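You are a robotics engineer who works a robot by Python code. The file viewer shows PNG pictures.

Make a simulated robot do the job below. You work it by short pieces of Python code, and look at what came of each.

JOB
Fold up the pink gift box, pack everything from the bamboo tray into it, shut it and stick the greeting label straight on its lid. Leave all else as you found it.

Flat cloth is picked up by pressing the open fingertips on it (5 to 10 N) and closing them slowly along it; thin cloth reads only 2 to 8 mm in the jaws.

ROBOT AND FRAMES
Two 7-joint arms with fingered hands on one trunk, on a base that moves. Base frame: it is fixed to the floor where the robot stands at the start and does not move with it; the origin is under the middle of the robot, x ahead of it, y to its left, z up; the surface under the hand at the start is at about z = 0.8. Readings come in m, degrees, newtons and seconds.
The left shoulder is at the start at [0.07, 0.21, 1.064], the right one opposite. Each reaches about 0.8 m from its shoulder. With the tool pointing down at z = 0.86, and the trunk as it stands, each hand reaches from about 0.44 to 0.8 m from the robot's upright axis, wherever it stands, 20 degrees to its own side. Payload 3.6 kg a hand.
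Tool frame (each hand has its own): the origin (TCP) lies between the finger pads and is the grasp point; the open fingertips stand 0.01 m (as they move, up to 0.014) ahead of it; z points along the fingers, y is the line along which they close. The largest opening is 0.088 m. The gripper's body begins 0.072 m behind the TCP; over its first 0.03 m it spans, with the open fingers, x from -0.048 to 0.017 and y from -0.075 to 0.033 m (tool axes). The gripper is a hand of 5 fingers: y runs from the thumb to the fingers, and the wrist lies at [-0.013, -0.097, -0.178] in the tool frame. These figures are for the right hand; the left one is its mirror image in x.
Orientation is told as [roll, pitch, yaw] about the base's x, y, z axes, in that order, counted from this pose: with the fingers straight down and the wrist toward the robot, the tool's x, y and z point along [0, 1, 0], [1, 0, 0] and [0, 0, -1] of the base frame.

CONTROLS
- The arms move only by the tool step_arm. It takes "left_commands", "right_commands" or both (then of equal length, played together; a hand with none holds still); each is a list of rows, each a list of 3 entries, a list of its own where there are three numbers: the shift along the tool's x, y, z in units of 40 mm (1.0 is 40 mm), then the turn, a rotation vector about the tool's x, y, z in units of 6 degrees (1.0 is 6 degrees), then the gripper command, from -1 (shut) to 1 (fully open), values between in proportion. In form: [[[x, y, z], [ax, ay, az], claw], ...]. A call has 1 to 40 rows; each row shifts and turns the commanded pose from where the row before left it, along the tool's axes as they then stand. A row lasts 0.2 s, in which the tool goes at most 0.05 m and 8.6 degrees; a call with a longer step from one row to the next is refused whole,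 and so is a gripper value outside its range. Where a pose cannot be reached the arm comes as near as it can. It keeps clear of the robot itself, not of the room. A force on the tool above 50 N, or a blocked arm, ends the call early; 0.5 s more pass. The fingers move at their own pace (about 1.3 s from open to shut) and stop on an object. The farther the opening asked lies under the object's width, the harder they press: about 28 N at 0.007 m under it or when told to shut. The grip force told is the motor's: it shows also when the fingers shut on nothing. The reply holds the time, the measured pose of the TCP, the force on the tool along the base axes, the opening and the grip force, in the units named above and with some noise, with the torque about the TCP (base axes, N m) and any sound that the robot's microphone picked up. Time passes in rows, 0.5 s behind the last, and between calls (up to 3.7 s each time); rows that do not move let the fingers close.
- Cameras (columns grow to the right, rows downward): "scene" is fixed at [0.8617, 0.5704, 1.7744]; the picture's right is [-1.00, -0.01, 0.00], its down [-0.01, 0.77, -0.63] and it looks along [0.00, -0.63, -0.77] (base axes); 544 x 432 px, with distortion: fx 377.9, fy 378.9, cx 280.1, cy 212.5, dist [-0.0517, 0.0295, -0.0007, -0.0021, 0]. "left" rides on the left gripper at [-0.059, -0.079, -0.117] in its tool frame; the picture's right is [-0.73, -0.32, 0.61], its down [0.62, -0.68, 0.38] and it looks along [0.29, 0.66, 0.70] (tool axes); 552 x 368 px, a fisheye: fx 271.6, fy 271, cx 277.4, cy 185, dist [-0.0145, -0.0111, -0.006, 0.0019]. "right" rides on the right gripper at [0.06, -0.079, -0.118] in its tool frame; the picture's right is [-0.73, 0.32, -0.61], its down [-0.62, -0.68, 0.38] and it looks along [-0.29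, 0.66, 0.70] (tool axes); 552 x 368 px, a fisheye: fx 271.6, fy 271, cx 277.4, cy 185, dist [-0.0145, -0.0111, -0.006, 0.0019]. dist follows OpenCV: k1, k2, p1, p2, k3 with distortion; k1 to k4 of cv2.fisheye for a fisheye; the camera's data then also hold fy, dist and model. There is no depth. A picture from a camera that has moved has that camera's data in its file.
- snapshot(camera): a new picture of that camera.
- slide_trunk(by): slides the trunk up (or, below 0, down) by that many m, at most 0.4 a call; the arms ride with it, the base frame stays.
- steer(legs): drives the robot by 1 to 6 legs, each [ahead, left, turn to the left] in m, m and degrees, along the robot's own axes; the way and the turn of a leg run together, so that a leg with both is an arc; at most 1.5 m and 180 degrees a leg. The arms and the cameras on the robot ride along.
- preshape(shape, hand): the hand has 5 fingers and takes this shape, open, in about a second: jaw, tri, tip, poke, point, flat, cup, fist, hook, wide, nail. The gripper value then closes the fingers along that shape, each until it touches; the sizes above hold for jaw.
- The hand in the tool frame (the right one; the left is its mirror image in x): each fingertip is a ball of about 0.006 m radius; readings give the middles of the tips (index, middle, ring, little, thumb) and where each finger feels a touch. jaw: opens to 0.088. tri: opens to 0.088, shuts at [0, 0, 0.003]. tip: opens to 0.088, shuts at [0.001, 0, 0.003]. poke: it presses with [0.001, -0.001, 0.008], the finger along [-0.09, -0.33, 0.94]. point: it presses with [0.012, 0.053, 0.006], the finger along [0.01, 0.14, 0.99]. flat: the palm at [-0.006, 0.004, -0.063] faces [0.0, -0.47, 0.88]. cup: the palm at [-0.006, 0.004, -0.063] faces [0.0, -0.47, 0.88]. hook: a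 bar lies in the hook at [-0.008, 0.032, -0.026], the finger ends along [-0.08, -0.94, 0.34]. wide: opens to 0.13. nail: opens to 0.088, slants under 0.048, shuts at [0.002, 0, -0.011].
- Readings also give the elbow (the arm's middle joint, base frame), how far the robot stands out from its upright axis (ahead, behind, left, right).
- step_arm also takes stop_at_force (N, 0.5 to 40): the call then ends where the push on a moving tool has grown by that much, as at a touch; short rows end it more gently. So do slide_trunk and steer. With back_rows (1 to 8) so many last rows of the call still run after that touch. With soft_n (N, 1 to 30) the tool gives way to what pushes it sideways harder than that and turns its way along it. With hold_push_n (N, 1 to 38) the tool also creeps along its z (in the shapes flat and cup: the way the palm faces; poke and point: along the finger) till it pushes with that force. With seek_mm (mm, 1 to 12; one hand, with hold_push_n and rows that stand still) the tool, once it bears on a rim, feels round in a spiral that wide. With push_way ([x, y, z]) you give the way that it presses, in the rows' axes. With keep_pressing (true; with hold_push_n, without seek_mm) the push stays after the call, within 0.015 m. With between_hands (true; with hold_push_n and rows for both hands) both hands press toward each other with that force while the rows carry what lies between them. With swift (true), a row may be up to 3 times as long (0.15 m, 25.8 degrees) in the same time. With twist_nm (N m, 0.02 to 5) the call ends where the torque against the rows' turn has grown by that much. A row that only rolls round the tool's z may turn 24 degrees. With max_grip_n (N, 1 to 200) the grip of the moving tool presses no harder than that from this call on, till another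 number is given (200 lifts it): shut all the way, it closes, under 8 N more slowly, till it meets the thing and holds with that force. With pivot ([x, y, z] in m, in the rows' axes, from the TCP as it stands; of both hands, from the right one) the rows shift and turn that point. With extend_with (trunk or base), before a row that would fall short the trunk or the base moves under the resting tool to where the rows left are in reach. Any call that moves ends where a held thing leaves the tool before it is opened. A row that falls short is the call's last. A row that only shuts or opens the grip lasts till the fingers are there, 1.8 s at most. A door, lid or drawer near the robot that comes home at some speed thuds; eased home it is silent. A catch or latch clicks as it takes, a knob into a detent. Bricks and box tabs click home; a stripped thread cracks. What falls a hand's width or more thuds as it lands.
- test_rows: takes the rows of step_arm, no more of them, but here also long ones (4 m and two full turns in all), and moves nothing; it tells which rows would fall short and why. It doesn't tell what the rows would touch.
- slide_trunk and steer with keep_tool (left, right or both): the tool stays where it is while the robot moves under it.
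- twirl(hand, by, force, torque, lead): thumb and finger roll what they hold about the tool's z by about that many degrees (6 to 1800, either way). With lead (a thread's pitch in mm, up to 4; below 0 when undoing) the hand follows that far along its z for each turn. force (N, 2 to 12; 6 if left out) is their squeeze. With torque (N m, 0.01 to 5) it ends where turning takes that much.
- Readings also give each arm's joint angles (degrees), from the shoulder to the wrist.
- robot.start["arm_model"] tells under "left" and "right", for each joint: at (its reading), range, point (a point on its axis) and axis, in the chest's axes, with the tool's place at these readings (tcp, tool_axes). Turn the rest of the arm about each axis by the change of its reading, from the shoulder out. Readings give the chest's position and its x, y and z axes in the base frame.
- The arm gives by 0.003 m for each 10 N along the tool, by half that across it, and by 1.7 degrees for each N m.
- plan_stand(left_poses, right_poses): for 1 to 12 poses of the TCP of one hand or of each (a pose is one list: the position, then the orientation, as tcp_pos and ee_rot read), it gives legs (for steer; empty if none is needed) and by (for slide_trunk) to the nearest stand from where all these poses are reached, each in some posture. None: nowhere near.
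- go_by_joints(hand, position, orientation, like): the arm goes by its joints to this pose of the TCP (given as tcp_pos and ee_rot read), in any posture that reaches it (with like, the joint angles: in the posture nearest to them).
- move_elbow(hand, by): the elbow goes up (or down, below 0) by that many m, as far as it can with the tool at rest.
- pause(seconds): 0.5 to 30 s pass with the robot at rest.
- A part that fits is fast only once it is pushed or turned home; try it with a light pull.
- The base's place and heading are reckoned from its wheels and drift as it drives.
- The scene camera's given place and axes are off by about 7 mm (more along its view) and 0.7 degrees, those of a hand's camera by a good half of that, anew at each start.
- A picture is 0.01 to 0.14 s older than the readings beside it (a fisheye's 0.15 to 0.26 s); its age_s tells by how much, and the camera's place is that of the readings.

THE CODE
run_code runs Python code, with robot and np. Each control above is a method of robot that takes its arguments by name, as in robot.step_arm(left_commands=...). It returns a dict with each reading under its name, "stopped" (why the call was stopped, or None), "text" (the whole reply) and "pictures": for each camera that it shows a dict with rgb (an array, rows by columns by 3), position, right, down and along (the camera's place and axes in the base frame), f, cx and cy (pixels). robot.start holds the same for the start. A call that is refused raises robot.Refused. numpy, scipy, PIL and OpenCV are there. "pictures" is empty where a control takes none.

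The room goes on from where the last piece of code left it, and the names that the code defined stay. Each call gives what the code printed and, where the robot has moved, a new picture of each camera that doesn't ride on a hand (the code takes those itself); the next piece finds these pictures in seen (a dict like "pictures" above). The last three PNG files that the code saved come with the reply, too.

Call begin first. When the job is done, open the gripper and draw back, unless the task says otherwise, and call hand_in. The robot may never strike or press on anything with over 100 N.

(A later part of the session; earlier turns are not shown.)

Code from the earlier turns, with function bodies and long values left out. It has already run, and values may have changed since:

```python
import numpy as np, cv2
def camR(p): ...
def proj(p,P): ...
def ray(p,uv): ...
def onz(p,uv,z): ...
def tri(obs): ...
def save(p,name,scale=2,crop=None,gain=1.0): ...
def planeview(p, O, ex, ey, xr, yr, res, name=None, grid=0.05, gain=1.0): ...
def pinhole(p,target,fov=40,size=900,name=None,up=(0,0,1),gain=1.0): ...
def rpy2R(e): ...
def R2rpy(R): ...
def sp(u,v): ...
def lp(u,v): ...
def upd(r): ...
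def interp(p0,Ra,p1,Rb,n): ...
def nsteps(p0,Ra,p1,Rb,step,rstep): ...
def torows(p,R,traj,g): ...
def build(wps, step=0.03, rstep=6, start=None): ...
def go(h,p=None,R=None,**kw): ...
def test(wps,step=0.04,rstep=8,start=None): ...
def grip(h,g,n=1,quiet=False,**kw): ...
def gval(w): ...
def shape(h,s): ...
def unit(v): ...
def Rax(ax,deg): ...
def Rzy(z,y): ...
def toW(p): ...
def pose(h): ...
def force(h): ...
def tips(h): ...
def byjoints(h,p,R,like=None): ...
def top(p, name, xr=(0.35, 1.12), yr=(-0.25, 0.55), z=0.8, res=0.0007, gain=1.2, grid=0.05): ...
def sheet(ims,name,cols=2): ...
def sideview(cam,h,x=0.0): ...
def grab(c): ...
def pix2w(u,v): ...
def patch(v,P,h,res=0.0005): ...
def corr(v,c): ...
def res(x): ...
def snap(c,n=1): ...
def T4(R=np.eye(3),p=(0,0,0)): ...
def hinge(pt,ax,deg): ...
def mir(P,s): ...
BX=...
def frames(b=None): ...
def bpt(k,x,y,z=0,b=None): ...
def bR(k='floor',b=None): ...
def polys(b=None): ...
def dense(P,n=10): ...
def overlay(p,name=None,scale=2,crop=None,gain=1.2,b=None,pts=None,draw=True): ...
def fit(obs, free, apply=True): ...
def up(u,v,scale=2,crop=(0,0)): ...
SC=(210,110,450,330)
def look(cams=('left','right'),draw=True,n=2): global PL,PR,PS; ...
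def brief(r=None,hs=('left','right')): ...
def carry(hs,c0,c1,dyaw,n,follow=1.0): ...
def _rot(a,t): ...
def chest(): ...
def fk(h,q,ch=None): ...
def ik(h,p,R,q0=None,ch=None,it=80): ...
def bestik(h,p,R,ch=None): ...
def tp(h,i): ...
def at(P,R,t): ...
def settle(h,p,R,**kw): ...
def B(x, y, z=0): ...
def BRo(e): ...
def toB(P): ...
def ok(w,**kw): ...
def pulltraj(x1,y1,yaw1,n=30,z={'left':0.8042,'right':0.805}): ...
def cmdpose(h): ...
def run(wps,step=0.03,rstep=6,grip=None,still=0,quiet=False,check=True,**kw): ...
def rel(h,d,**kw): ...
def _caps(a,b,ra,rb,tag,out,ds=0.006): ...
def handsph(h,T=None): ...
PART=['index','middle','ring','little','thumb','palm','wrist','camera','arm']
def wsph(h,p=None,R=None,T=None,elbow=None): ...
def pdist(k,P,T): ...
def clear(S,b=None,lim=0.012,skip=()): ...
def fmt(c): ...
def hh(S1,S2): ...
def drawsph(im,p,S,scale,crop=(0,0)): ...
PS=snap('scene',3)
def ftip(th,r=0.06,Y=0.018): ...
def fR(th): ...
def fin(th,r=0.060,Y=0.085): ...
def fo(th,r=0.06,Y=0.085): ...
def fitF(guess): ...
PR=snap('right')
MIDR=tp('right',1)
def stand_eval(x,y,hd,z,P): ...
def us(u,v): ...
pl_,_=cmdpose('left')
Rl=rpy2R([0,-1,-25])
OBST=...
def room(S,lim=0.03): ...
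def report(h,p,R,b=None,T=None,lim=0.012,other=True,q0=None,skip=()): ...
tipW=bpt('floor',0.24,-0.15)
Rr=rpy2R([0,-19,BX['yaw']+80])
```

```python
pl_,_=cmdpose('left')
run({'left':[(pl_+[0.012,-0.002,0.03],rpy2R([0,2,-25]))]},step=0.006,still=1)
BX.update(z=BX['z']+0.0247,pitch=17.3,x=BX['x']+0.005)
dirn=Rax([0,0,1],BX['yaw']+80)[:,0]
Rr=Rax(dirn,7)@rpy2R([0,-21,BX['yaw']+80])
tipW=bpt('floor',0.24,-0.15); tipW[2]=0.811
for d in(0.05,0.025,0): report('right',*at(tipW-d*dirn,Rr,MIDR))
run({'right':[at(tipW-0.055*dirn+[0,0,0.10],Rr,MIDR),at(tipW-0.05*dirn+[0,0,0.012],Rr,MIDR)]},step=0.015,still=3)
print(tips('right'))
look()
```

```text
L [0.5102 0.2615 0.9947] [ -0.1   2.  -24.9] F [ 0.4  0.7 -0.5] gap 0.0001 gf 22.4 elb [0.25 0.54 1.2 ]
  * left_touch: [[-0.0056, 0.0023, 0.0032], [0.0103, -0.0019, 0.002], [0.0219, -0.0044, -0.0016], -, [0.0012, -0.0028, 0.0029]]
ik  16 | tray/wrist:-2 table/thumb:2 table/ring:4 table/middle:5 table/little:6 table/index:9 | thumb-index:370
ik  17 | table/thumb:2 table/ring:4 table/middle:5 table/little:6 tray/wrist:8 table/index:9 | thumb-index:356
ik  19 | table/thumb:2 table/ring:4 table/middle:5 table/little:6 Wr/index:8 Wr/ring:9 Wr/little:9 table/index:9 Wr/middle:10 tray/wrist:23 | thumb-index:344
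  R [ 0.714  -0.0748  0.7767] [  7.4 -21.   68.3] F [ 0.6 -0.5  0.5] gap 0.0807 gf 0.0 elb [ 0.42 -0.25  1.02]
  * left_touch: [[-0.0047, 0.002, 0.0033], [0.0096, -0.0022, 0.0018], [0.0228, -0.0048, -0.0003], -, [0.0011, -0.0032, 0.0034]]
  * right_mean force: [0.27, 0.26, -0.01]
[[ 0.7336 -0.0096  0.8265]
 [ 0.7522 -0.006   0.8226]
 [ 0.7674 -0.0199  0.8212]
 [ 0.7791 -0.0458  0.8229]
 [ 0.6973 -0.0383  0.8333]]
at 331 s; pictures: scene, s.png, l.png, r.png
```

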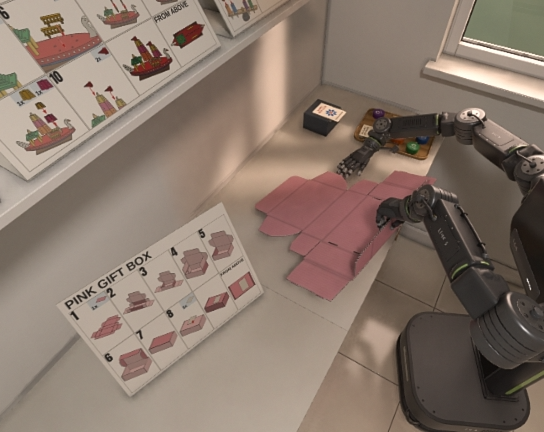

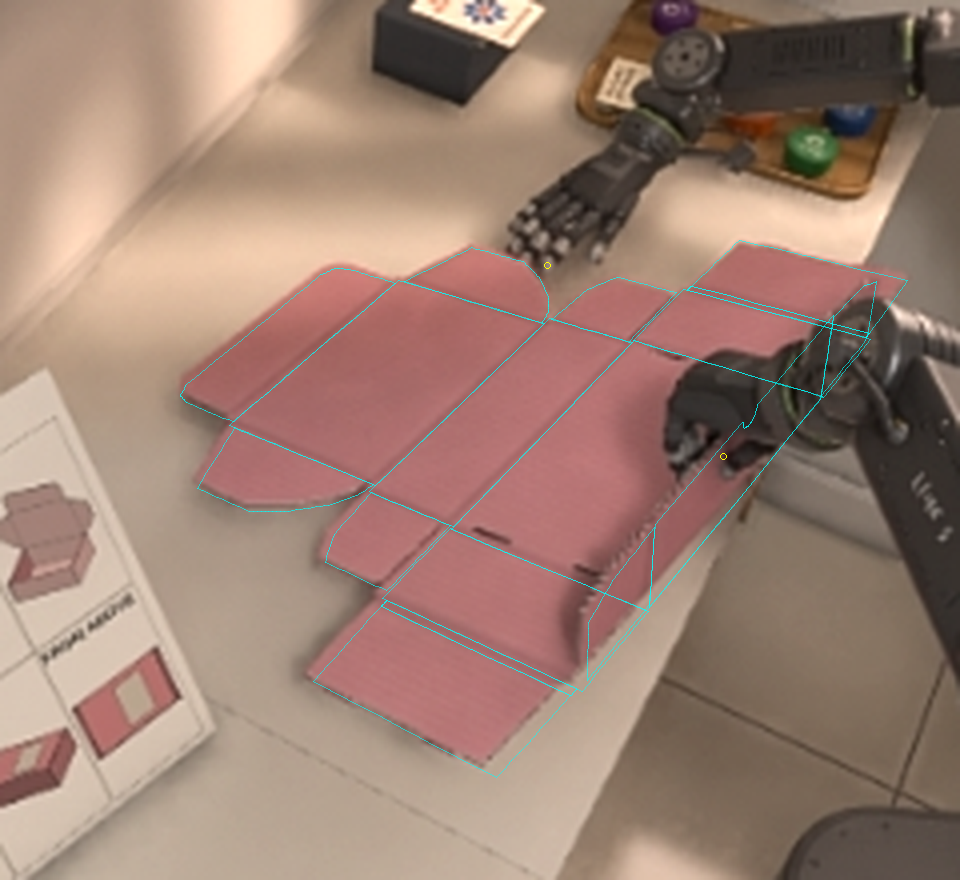

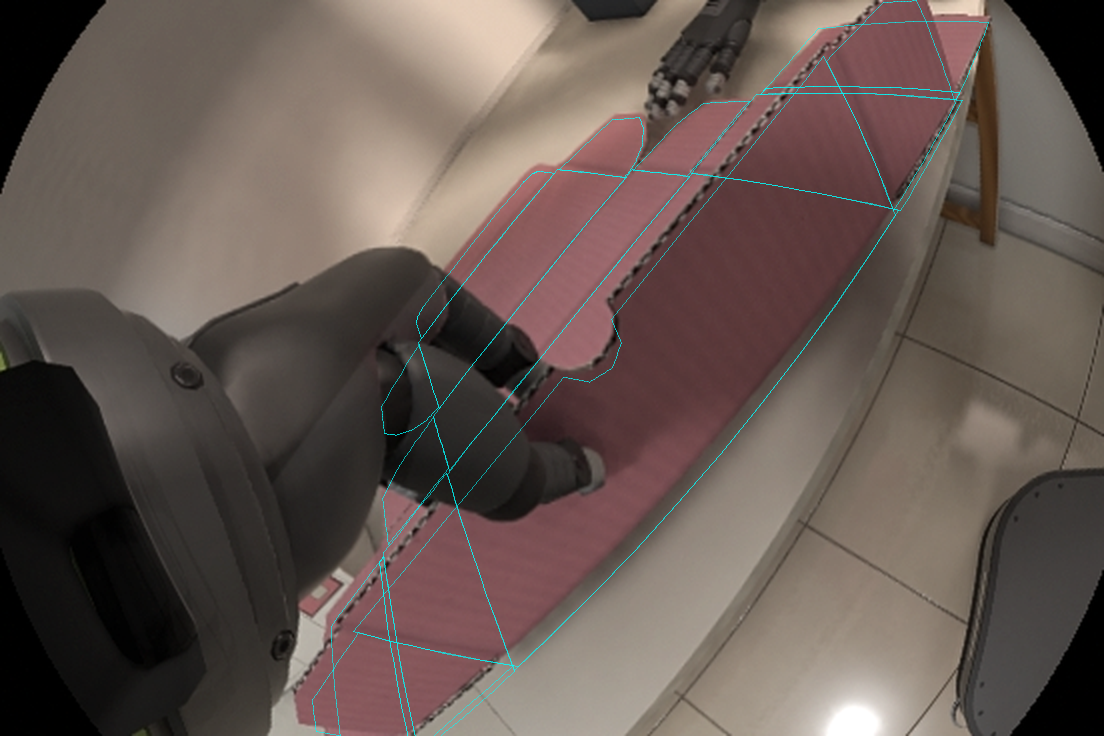

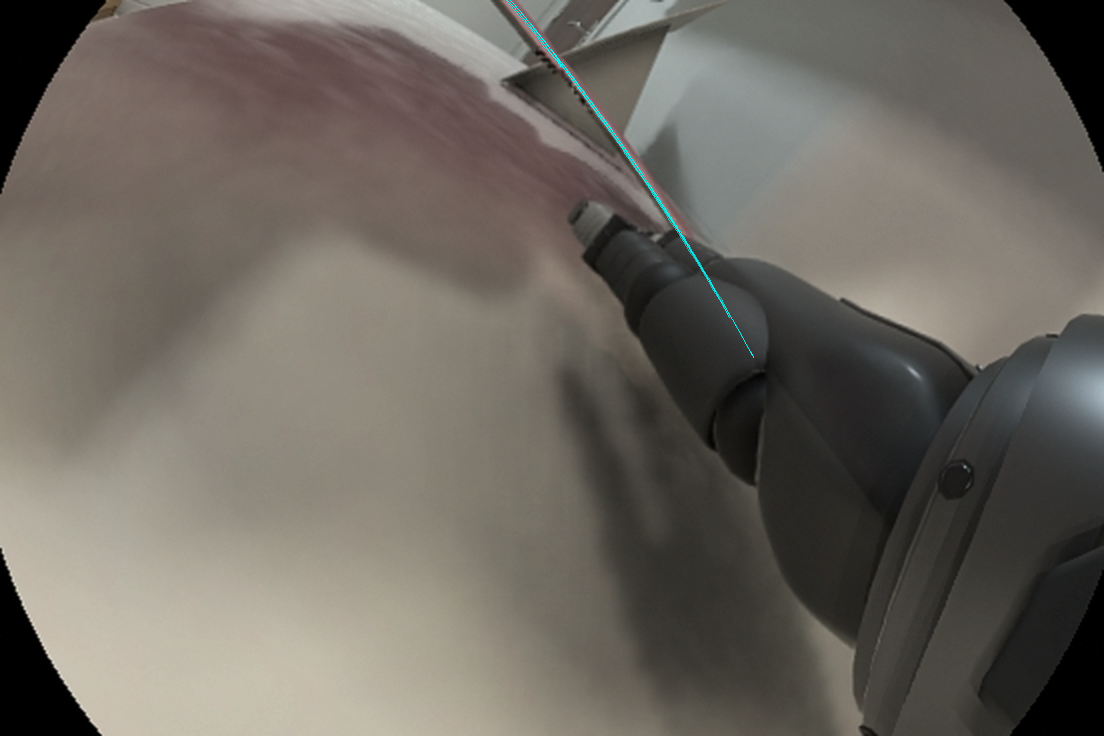

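```python
tipW[2]=0.812
run({'right':[at(tipW-0.035*dirn+[0,0,0.002],Rr,MIDR),at(tipW+0.005*dirn,Rr,MIDR)]},step=0.006,still=1,stop_at_force=4)
pl_,_=cmdpose('left'); print(pl_)
Pdown=np.array([0.492,0.262,0.856])
run({'left':[(Pdown*0.5+pl_*0.5+[-0.003,0,0],rpy2R([0,-2,-25])),(Pdown,rpy2R([0,-6,-25]))],'right':[(None,None),at(tipW+0.005*dirn+[0.012,0,0],Rr,MIDR)]},step=0.006,still=3)
BX.update(x=0.572,y=0.225,z=0.808,pitch=-3.5,roll=0)
look()
```

```text
R [ 0.732  -0.0244  0.7661] [  7.6 -20.9  68.3] F [ 0.5  0.3 -0.5] gap 0.0807 gf 0.0 elb [ 0.43 -0.22  0.99]
  * left_touch: [[-0.0047, 0.0015, 0.003], [0.0099, -0.0021, 0.0018], [0.0216, -0.0052, -0.0005], -, [0.0019, -0.003, 0.0025]]
[0.5094 0.2606 0.9943]
  L [0.4916 0.2617 0.8565] [  0.2  -5.7 -25. ] F [0.  0.  0.2] gap 0.0001 gf 22.4 elb [0.26 0.57 1.12]
  R [ 0.743  -0.0251  0.7661] [  7.6 -20.9  68.3] F [-0.5 -0.6  0.1] gap 0.0 gf 0.1 elb [ 0.44 -0.21  0.98]
  * left_mean force: [0.14, -0.3, 0.31]
  * left_touch: [[-0.0059, 0.002, 0.0031], [0.01, -0.002, 0.0033], [0.0207, -0.0051, -0.0007], -, [0.0006, -0.0032, 0.0017]]
  * right_mean force: [-0.04, 0.15, -0.42]
  * right_touch: [[0.0105, 0.0587, -0.0506], -, -, -, -]
at 341 s; pictures: scene, s.png, l.png, r.png
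```

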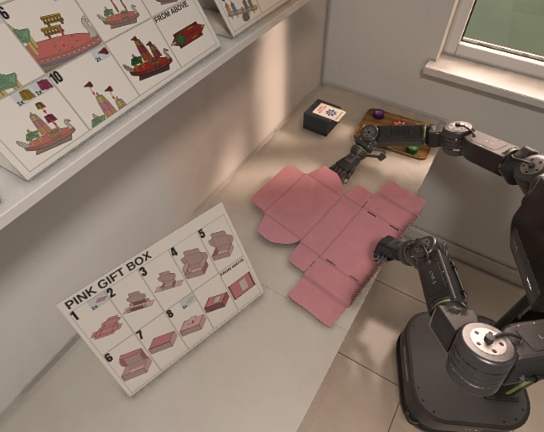

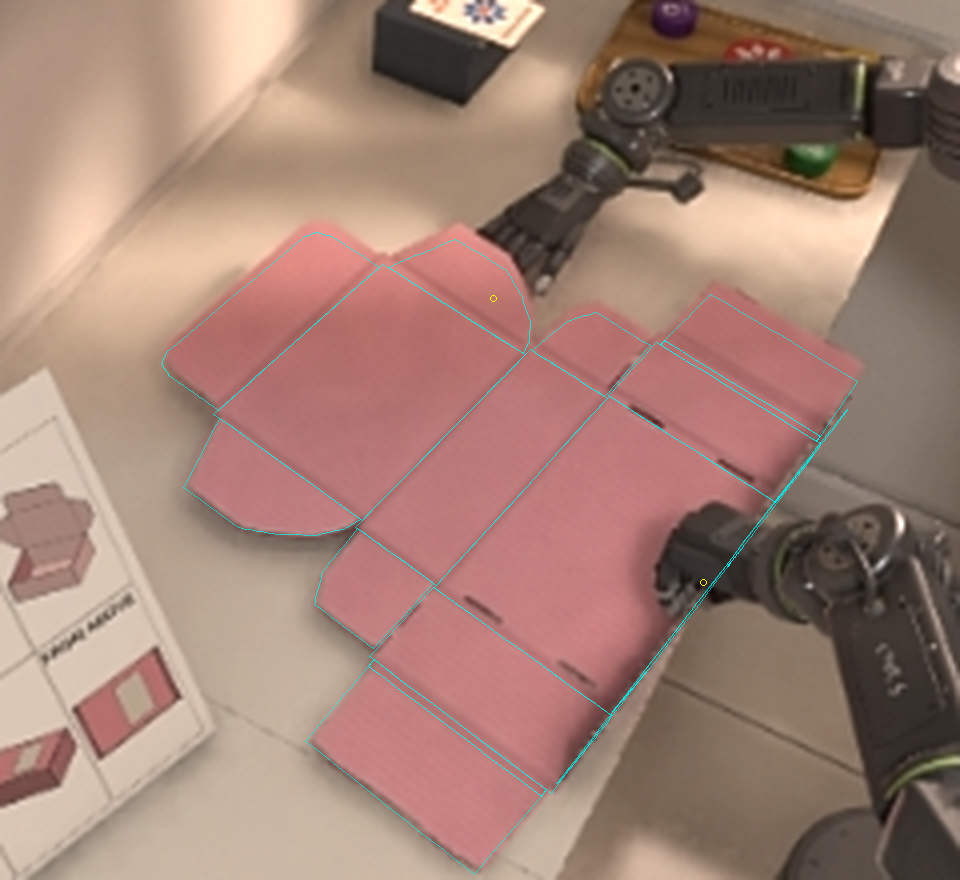

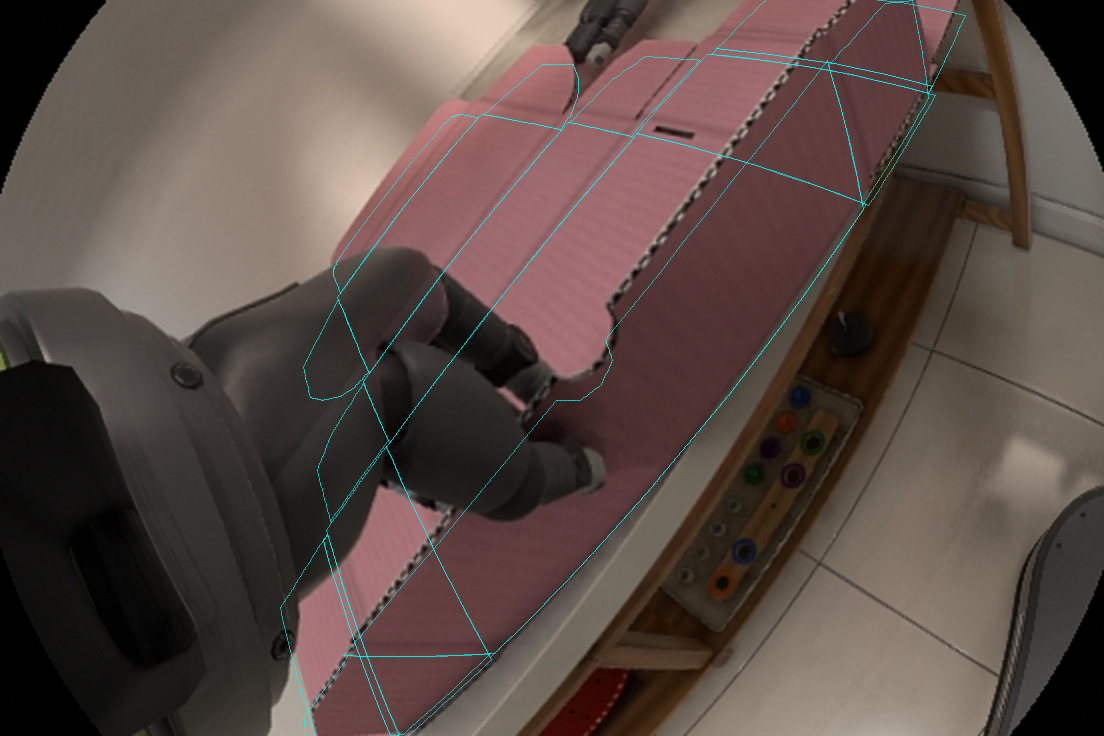

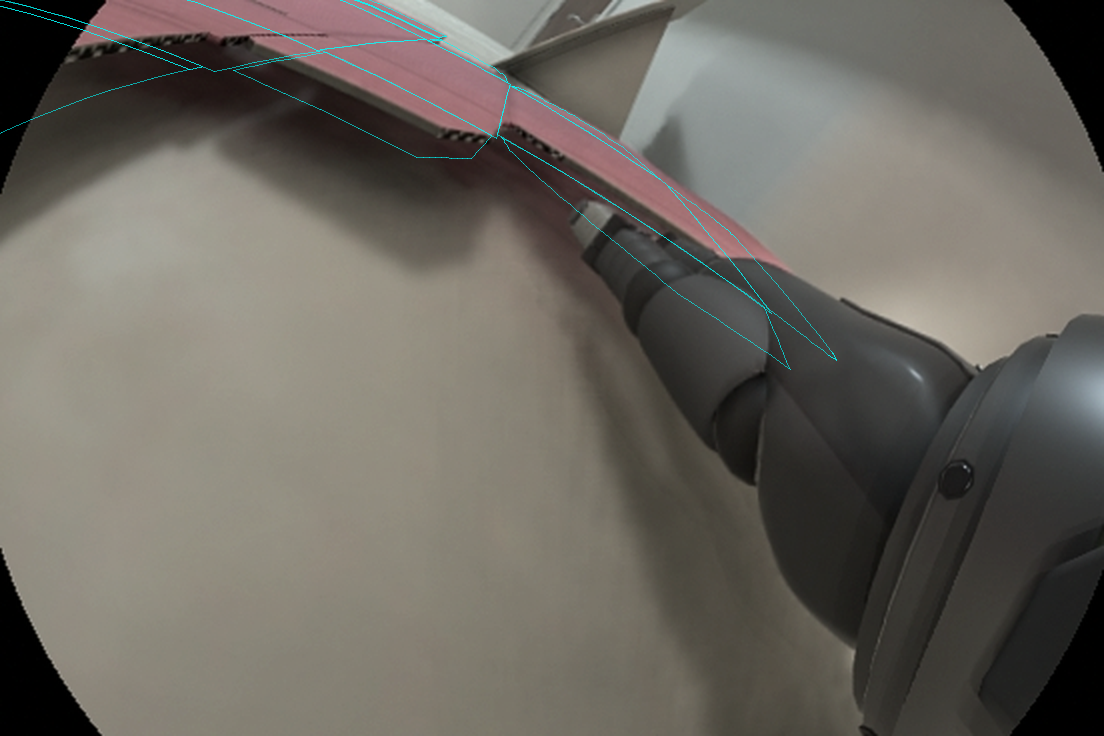

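```python
grip('left',gval(0.04),n=3)
rel('left',[-0.005,0,0.06],step=0.012,quiet=True)
grip('left',-1,max_grip_n=10)
BX.update(z=0.802,pitch=0,roll=0)
for X,yw,ln in[(0.015,-55,0),(0.005,-70,0),(0.01,-70,10),(0.01,-45,10)]:
    Rl=Rax(bR()[:,1],-ln)@BRo([0,-4,yw]); print(X,yw,ln)
    for bb in(dict(B=90,lid=12),dict(B=105,lid=12)): report('left',B(X,-0.02,0.013),Rl,dict(BX,**bb),skip=('floor',),lim=0.02)
```

```text
L [0.4917 0.2616 0.8569] [ -0.1  -6.2 -24.9] F [-0.9 -0.2  0. ] gap 0.0395 gf 0.0 elb [0.26 0.57 1.12]
  * left_mean force: [-0.11, -0.02, -0.06]
  * right_touch: [[0.0097, 0.0603, -0.0487], -, -, -, -]
  L [0.487  0.2614 0.9149] [ -0.1  -6.2 -24.9] F [-0.1  1.4  0.2] gap 0.0 gf 10.3 elb [0.24 0.57 1.16]
  * left_mean force: [-0.16, 0.01, 0.07]
  * right_touch: [-, [-0.0072, 0.0613, -0.0533], -, -, -]
0.015 -55 0
ik  27 | table/index:4 table/thumb:5 table/middle:6 table/ring:7 lid/palm:13 B/palm:15 B/little:16 lid/little:18 table/little:19 | middle-thumb:198
ik  27 | lid/palm:-9 B/palm:-5 lid/wrist:-4 lid/arm:-4 lid/little:-4 B/little:-2 tuck/wrist:-1 tuck/arm:-1 table/index:4 lid/ring:4 table/thumb:5 table/middle:6 B/ring:6 table/ring:7 Wl/wrist:10 Wl/arm:10 lid/middle:14 B/middle:16 table/little:19 | middle-thumb:198
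0.005 -70 0
ik  24 | table/index:4 table/thumb:5 table/middle:6 table/ring:7 table/little:19 | ring-thumb:203
ik  24 | lid/wrist:-19 lid/arm:-19 tuck/wrist:-10 tuck/arm:-10 Wl/wrist:-8 Wl/arm:-8 lid/palm:-1 lid/little:3 B/palm:3 table/index:4 table/thumb:5 table/middle:6 B/little:6 table/ring:7 lid/ring:14 B/ring:17 table/little:19 | ring-thumb:203
0.01 -70 10
ik  29 | table/index:3 table/thumb:5 table/middle:7 table/ring:11 F/camera:18 | ring-thumb:204
ik  29 | table/index:3 lid/palm:3 table/thumb:5 lid/wrist:6 lid/arm:6 lid/little:7 table/middle:7 tuck/wrist:9 tuck/arm:9 table/ring:11 B/little:11 Wl/wrist:12 Wl/arm:12 B/palm:12 F/camera:18 lid/ring:18 | ring-thumb:204
0.01 -45 10
ik  33 | table/index:4 table/thumb:5 table/middle:7 table/ring:10 | middle-thumb:207
ik  33 | table/index:4 table/thumb:5 lid/palm:7 table/middle:7 table/ring:10 lid/little:12 B/little:15 B/palm:15 lid/ring:17 B/ring:19 | middle-thumb:207
at 348 s; pictures: scene
```

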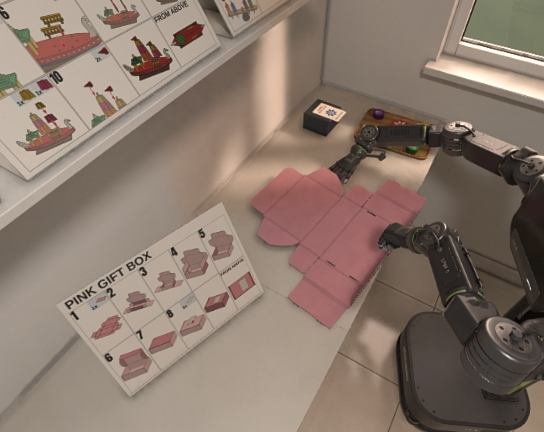

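```python
Rl=Rax(bR()[:,1],-10)@BRo([0,-4,-45]); Ph=B(0.012,-0.02,0.013)
run({'left':[(B(-0.03,0,0.13),Rl),(Ph+[0,0,0.07],Rl),(Ph+[0,0,0.025],Rl)]},step=0.02)
go('left',Ph+[0,0,0.002],Rl,step=0.004,still=1)
go('left',still=8,hold_push_n=12); print(toB(tips('left')))
BX.update(B=7)
look()
```

```text
L [0.5818 0.203  0.8375] [  7.3 -10.8 -55.2] F [-0.  -0.7  0.7] gap 0.0 gf 9.5 elb [0.31 0.5  1.1 ]
  * right_touch: [-, [-0.0067, 0.0611, -0.0499], -, -, -]
  L [0.5811 0.2035 0.8155] [  7.1 -11.2 -55.2] F [-0.   0.2  0.6] gap 0.0 gf 10.3 elb [0.31 0.5  1.09]
  * right_touch: [-, [-0.0064, 0.0617, -0.0501], -, -, -]
  L [0.5831 0.2022 0.8118] [  7.2 -11.2 -55.2] F [-0.2  1.3  9.4] gap 0.0 gf 10.0 elb [0.32 0.5  1.08]
  * left_mean force: [-0.71, 2.66, 9.05]
  * left_touch: [-, -, -, -, [-0.0005, -0.0009, 0.0043]]
  * right_touch: [[0.0118, 0.0669, -0.0499], -, -, -, -]
[[ 0.0143 -0.027   0.0079]
 [ 0.0231 -0.0171  0.011 ]
 [ 0.033  -0.0068  0.0145]
 [ 0.0393  0.0028  0.0274]
 [ 0.0143 -0.0193  0.0106]]
at 358 s; pictures: scene, s.png, l.png, r.png
```

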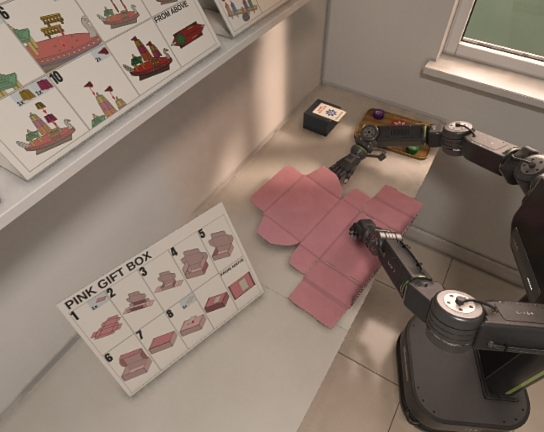

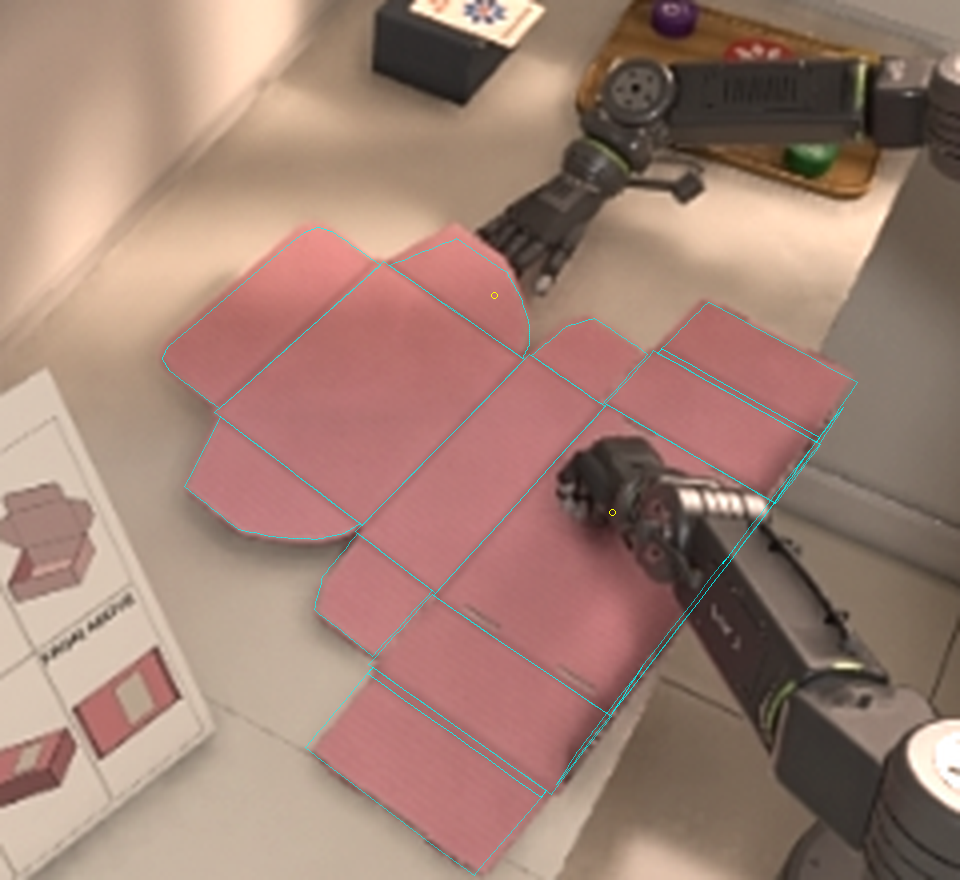

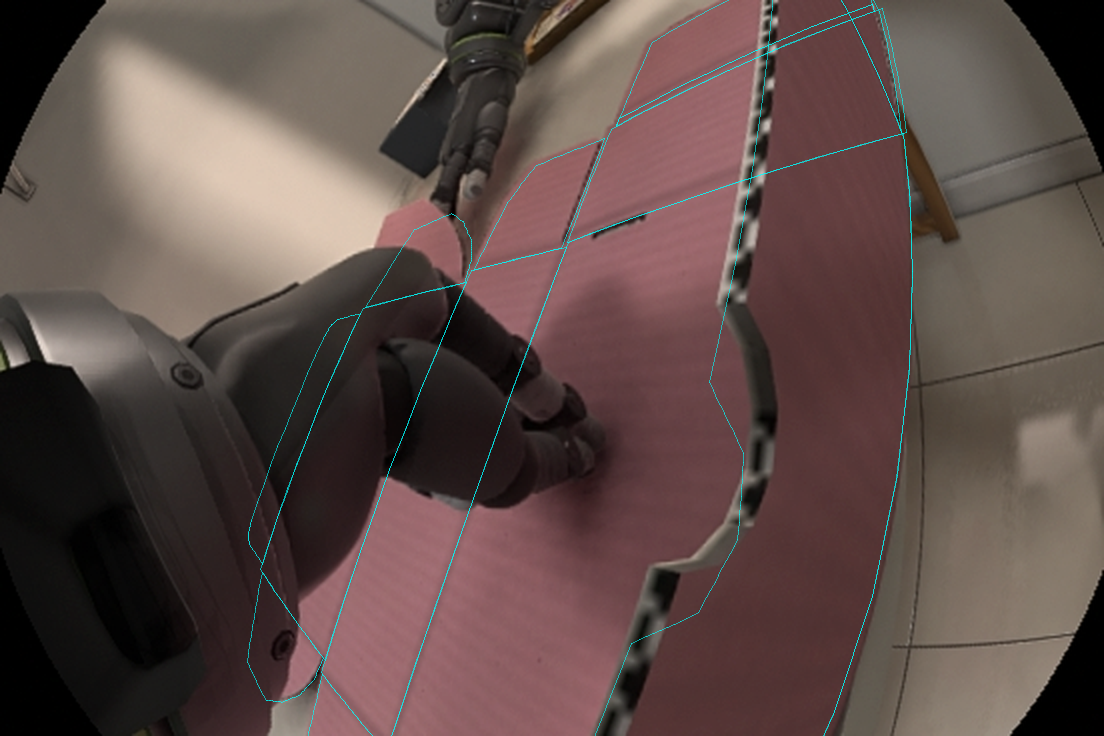

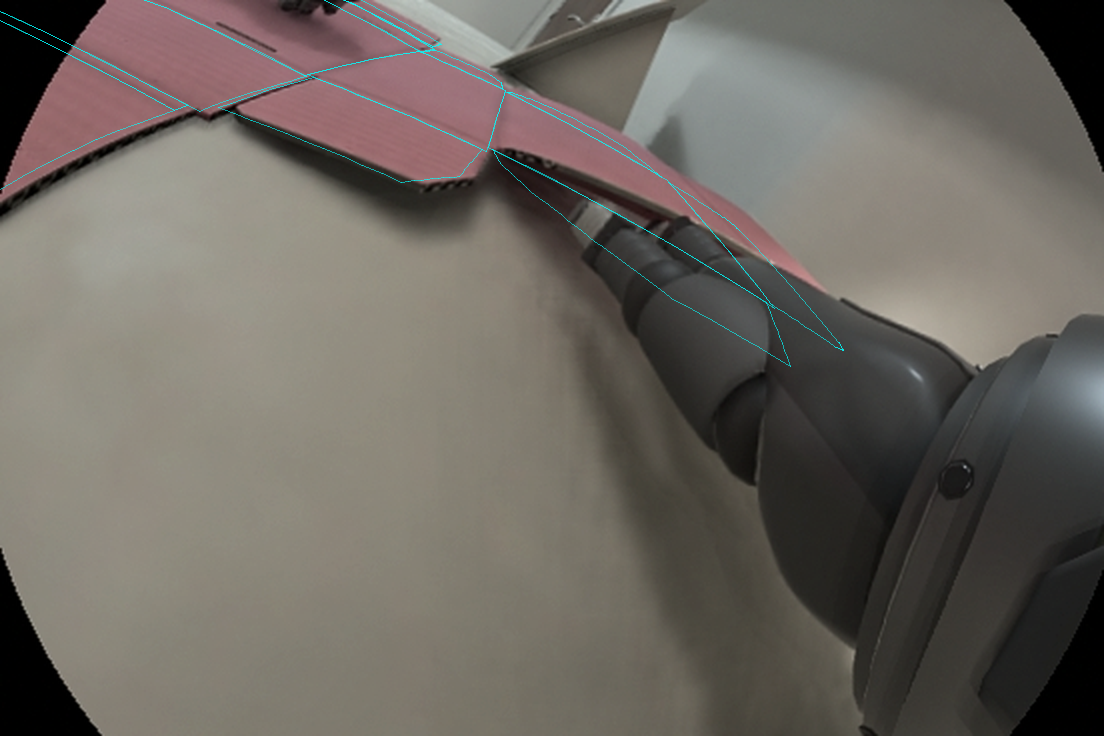

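```python
def touchpose(h,k,X,Y,R,t,b,panels,T=None,side=-1):
    # put tool point t at in-plane (X,Y) of panel k, then back off along the normal until the hand just touches
    F=frames(b); n=F[k][:3,2]*side; P=bpt(k,X,Y,0,b); S0=handsph(h,T); off=0.06
    for i in range(60):
        p=P+n*off-R@t; C=p+S0[:,:3]@R.T
        d=min((pdist(j,C,F[j])-S0[:,3]).min() for j in panels)
        if d<0.0003: break
        off-=min(d,0.01)*0.9
    return p,off
def lidpose(th):
    lid=np.interp(th,[7,25],[0,10]); b=dict(BX,B=th,lid=lid,Wr=np.interp(th,[7,25,45],[10,8,4]))
    phi=np.interp(th,[7,30,100],[0,22,75]); tilt=np.interp(th,[7,20,50],[-21,-26,-36]); yw=np.interp(th,[7,50],[80,84]); ro=np.interp(th,[7,25],[7,0])
    R=BRo([0,tilt,yw]); R=Rax(Rax([0,0,1],BX['yaw']+yw)[:,0],ro)@R; R=Rax(bR()[:,1],-phi)@R
    p,off=touchpose('right','lid',np.interp(th,[7,40],[0.245,0.225]),np.interp(th,[7,25,40],[-0.142,-0.12,-0.098]),R,MIDR,b,['lid','Wr'])
    return p,R,b,off
print(pose('right')[0],lidpose(7)[0])
q=None
for th in(7,15,25,35,50,65,80,95,105):
    p,R,b,off=lidpose(th); print(th,'off %.0f'%(off*1000),end=' '); q=report('right',p,R,b,q0=q)
```

```text
[ 0.7427 -0.0251  0.7663] [ 0.7537 -0.0234  0.7573]
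7 off 19 ik  13 | table/ring:-7 table/thumb:-6 table/middle:-5 table/little:-2 Wr/index:0 table/index:5 table/palm:8 Wr/middle:11 tray/wrist:22 | thumb-middle:210
15 off 21 ik  19 | Wr/index:0 table/thumb:9 Wr/thumb:10 Wr/middle:11 | thumb-middle:197
25 off 22 ik  24 | Wr/index:0 Wr/thumb:7 Wr/middle:12 tray/arm:29 | thumb-middle:180
35 off 23 ik  24 | Wr/index:0 Wr/thumb:6 lid/index:6 Wr/palm:9 tray/arm:29 | thumb-middle:162
50 off 22 ik  23 | Wr/index:0 lid/index:3 Wr/thumb:5 Wr/palm:8 | index-ring:144
65 off 23 ik  26 | Wr/index:0 lid/index:3 Wr/thumb:3 Wr/palm:8 | index-middle:128
80 off 24 ik  27 | Wr/index:0 Wr/thumb:1 lid/index:2 Wr/palm:8 | index-middle:109
95 off 26 ik  27 | Wr/thumb:0 Wr/index:1 lid/index:4 Wr/palm:8 | index-middle:92
105 off 30 ik  27 | Wr/thumb:0 Wr/index:5 lid/index:7 Wr/palm:11 | index-palm:82
at 358 s; pictures: none, as the robot has not moved
```

```python
run({'right':[lidpose(t)[:2] for t in(13,16,20,25,30,35,40)]},step=0.006,rstep=2,still=5); print(force('left'))
BX.update({k:lidpose(40)[2][k] for k in('B','lid','Wr')})
look()
```

```text
R [0.758  0.0275 0.8281] [-34.4 -31.4  92.3] F [ 1.3 -0.4 -1.7] gap 0.0806 gf 0.0 elb [ 0.4  -0.23  0.95]
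  * left_touch: [-, -, -, -, [0.0001, -0.0017, 0.0056]]
  * right_mean force: [0.66, -2.58, -1.59]
  * right_touch: [[0.0128, 0.0599, -0.0491], -, -, -, -]
[-0.3804  1.8588  8.4   ]
at 364 s; pictures: scene, s.png, l.png, r.png
```

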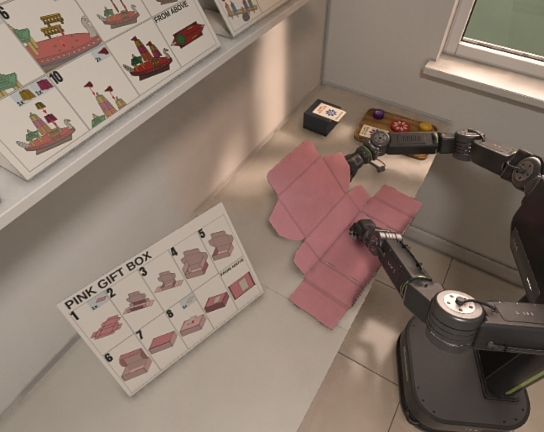

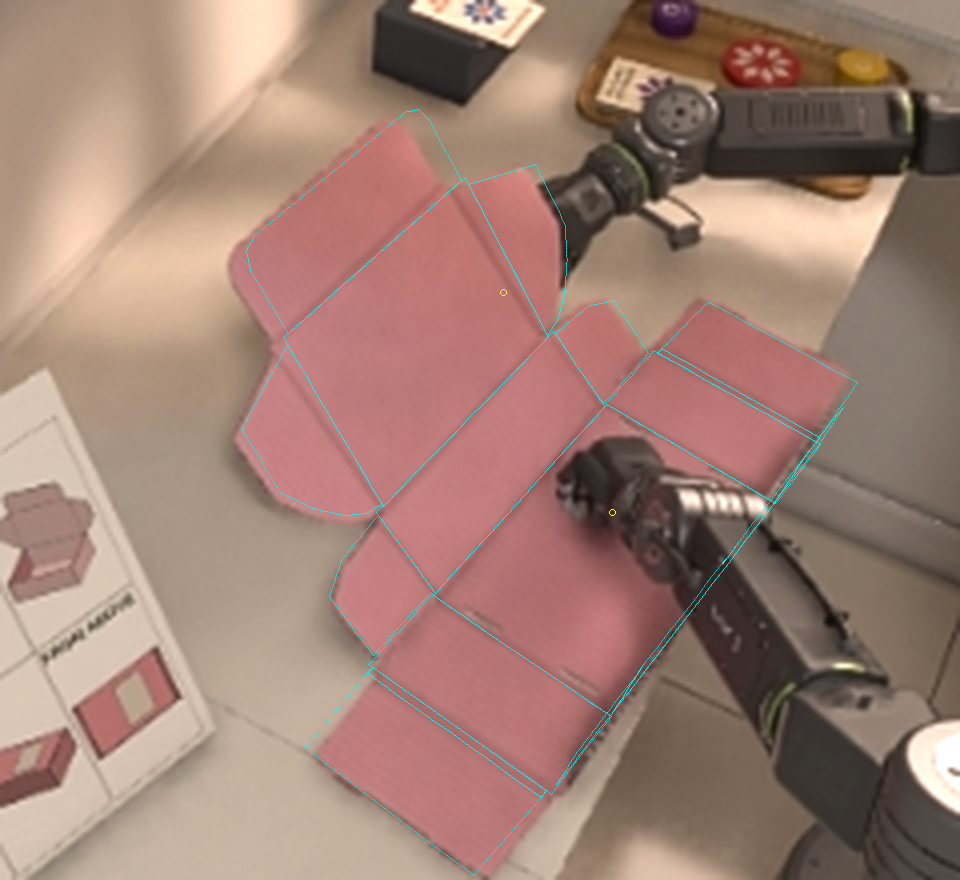

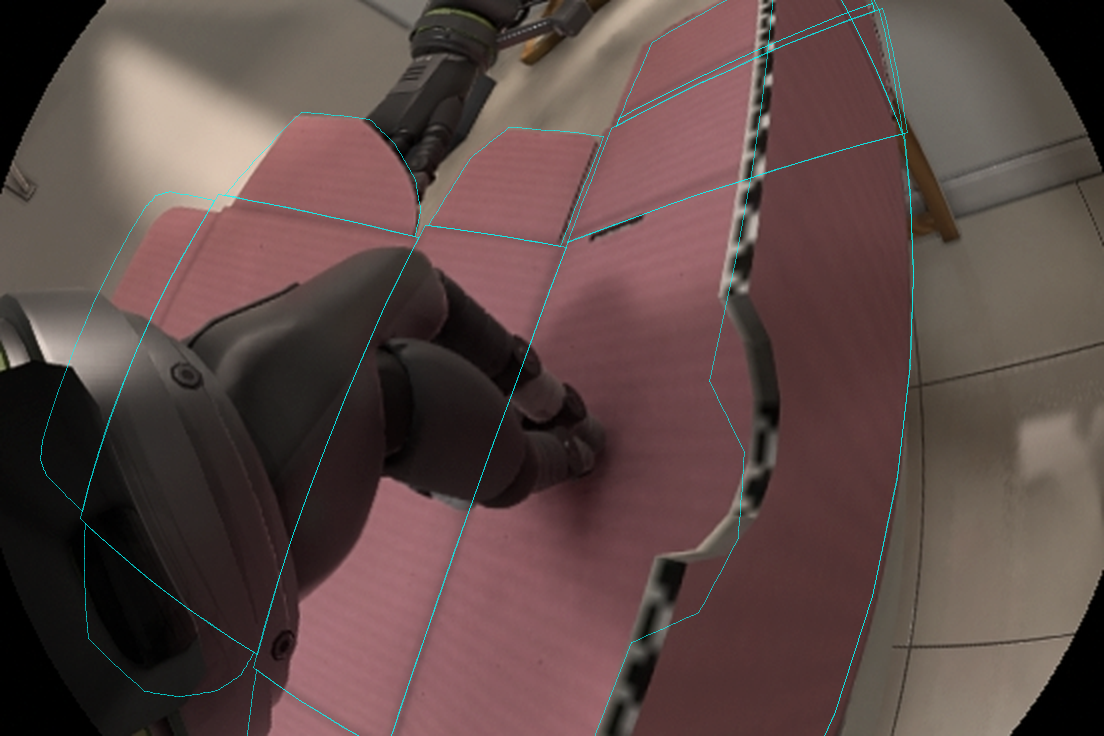

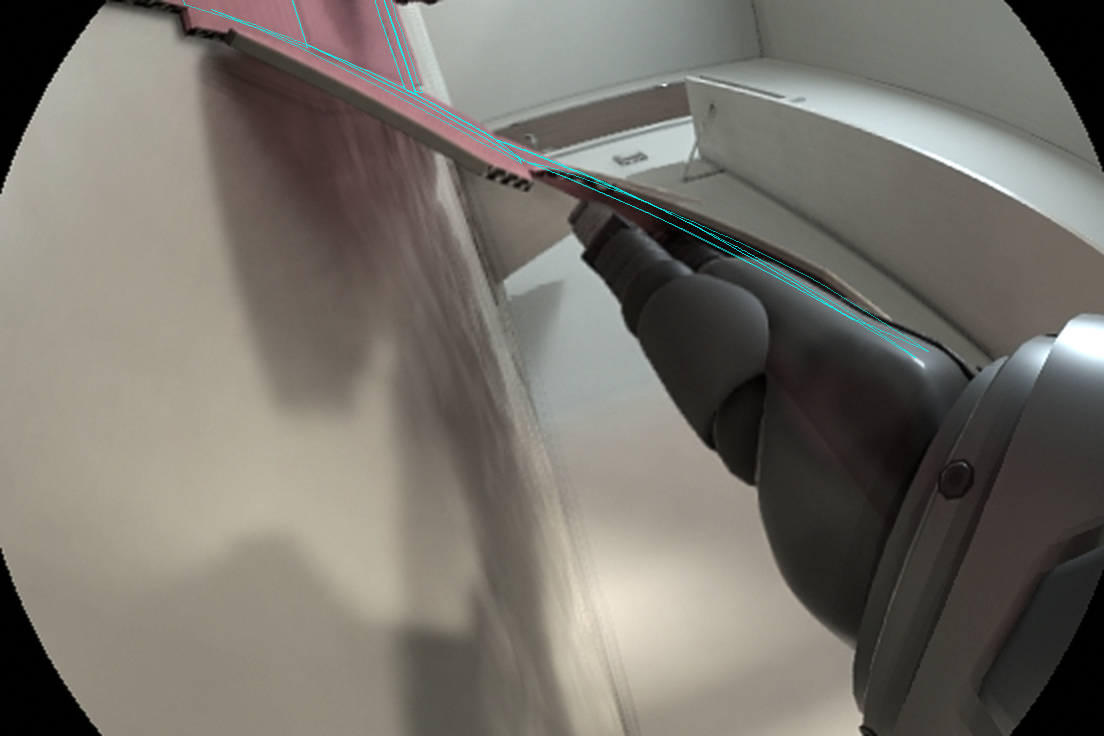

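```python
run({'right':[lidpose(t)[:2] for t in range(45,101,5)]},step=0.007,rstep=2.5,still=5); print(force('left'))
BX.update({k:lidpose(100)[2][k] for k in('B','lid','Wr')})
look()
```

```text
R [0.6717 0.0457 0.9203] [-80.9 -13.6 115. ] F [ 1.7 -0.7 -0.6] gap 0.0001 gf 0.0 elb [ 0.3  -0.26  0.9 ]
  * left_touch: [-, -, -, -, [0.0001, -0.0005, 0.005]]
  * right_mean force: [1.39, -1.15, 0.06]
  * right_touch: [-, -, -, -, [0.0406, 0.0529, -0.0398]]
[0.6124 1.7392 9.4   ]
at 371 s; pictures: scene, s.png, l.png, r.png
```

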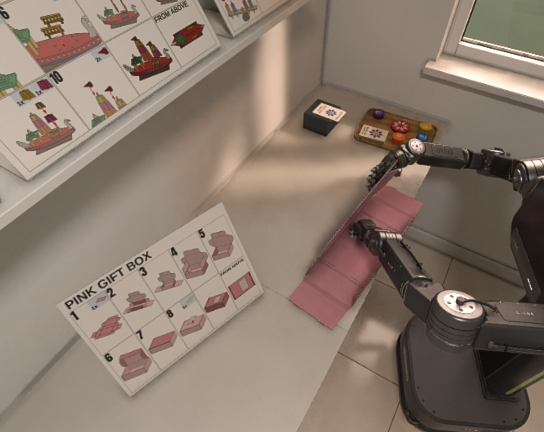

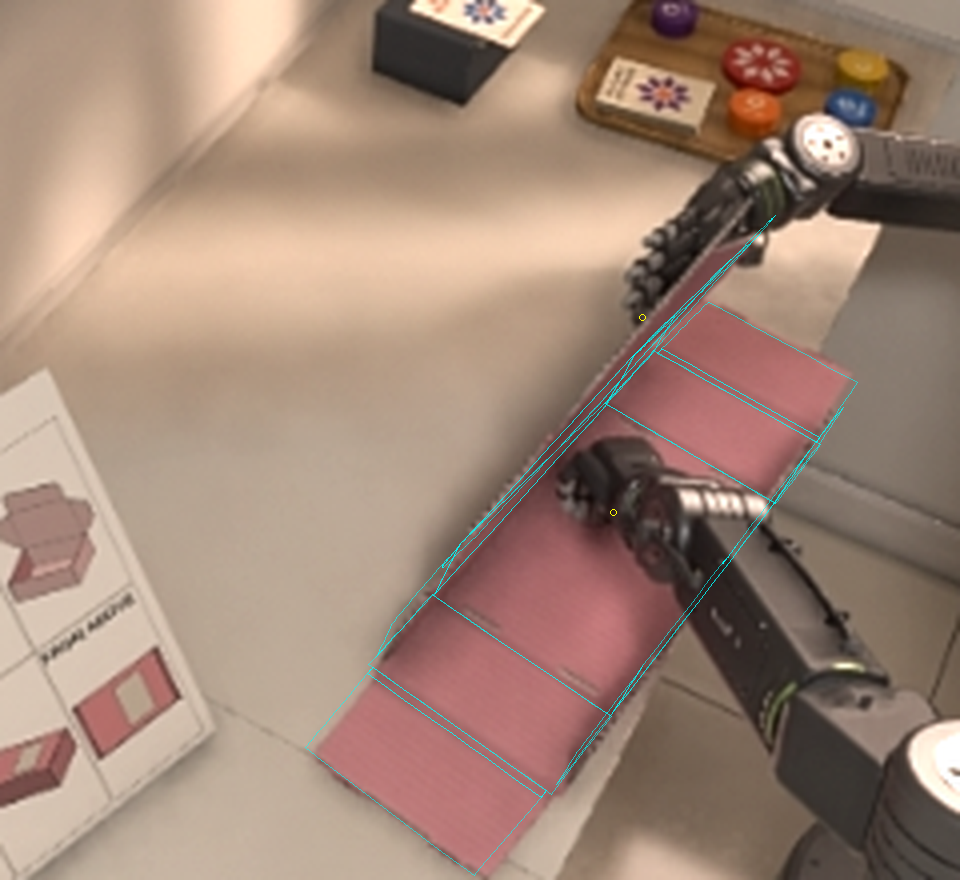

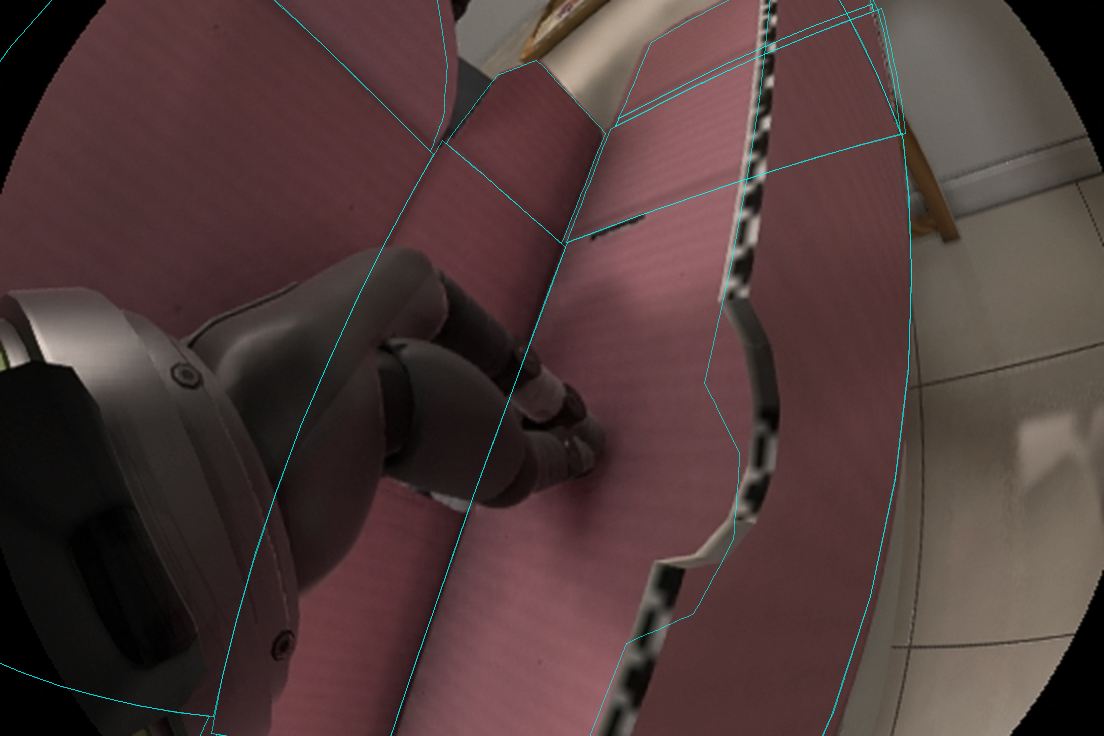

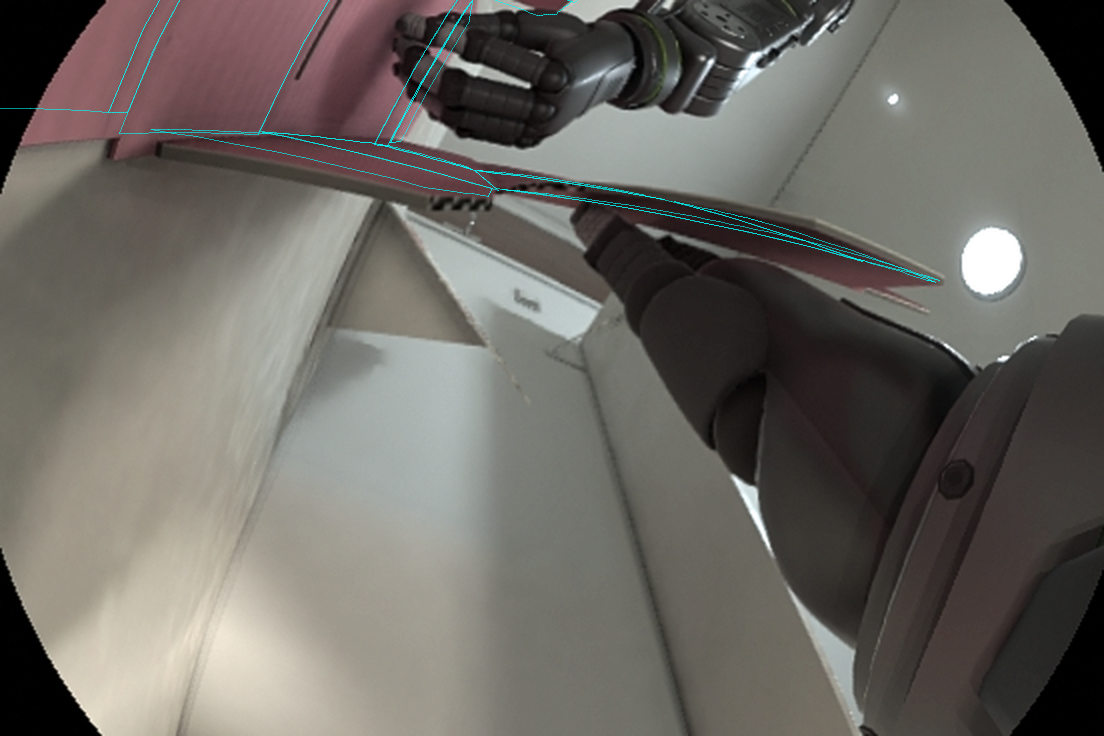

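```python
run({'right':[lidpose(t)[:2] for t in range(95,49,-5)]},step=0.01,rstep=3,still=3)
BX.update(B=60,lid=0,Wr=2)
look(('left',))
bb=dict(BX,B=129,lid=6)
for X,Y,pt,yw,ln in[(-0.02,0.17,-25,-85,0),(-0.03,0.15,-25,-80,10),(-0.04,0.12,-25,-80,10),(-0.035,0.10,-30,-80,15),(-0.04,0.08,-30,-85,15),(-0.03,0.14,-25,-70,15)]:
    R=Rax(bR()[:,1],-ln)@BRo([0,pt,yw]); print(X,Y,pt,yw,ln,end=' ')
    report('left',B(X,Y,0.012),R,bb,skip=('floor','Sl'),lim=0.015,other=False)
```

```text
R [0.7492 0.0329 0.852 ] [-44.8 -31.4 100.5] F [-0.3 -0.3 -0.1] gap 0.0001 gf 0.1 elb [ 0.39 -0.23  0.93]
  * left_touch: [-, -, -, -, [-0.0003, -0.0002, 0.0051]]
  * right_mean force: [-0.06, 0.33, 0.12]
-0.02 0.17 -25 -85 0 ik -24 | table/index:4 table/thumb:4 table/middle:6 table/ring:7 Wl/palm:7 Tl/thumb:8 Wl/ring:9 Bl/little:10 Wl/middle:10 Il/thumb:12 | 
-0.03 0.15 -25 -80 10 ik   2 | Wl/palm:-2 Wl/little:4 table/index:4 table/thumb:5 table/middle:7 table/ring:11 Wl/ring:13 | 
-0.04 0.12 -25 -80 10 ik   8 | table/index:4 table/thumb:5 Wl/palm:5 table/middle:7 Fl/thumb:9 Wl/little:10 table/ring:11 Fl/palm:12 | 
-0.035 0.1 -30 -80 15 ik   8 | Fl/wrist:3 table/index:4 table/thumb:5 Wl/palm:7 Fl/palm:7 table/middle:8 Fl/thumb:9 lid/palm:11 Wl/little:11 F/palm:13 table/ring:13 | 
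-0.04 0.08 -30 -85 15 ik   7 | Fl/wrist:3 table/index:4 table/thumb:5 table/middle:8 lid/palm:9 Fl/thumb:9 Fl/palm:9 Wl/wrist:9 F/palm:10 Wl/palm:10 lid/little:13 F/index:13 table/ring:13 F/thumb:14 Wl/little:14 | 
-0.03 0.14 -25 -70 15 ik  15 | table/index:4 table/thumb:5 Wl/palm:5 Fl/thumb:6 table/middle:8 Fl/palm:8 Wl/little:10 table/ring:13 |
at 376 s; pictures: scene, s.png, l.png
```

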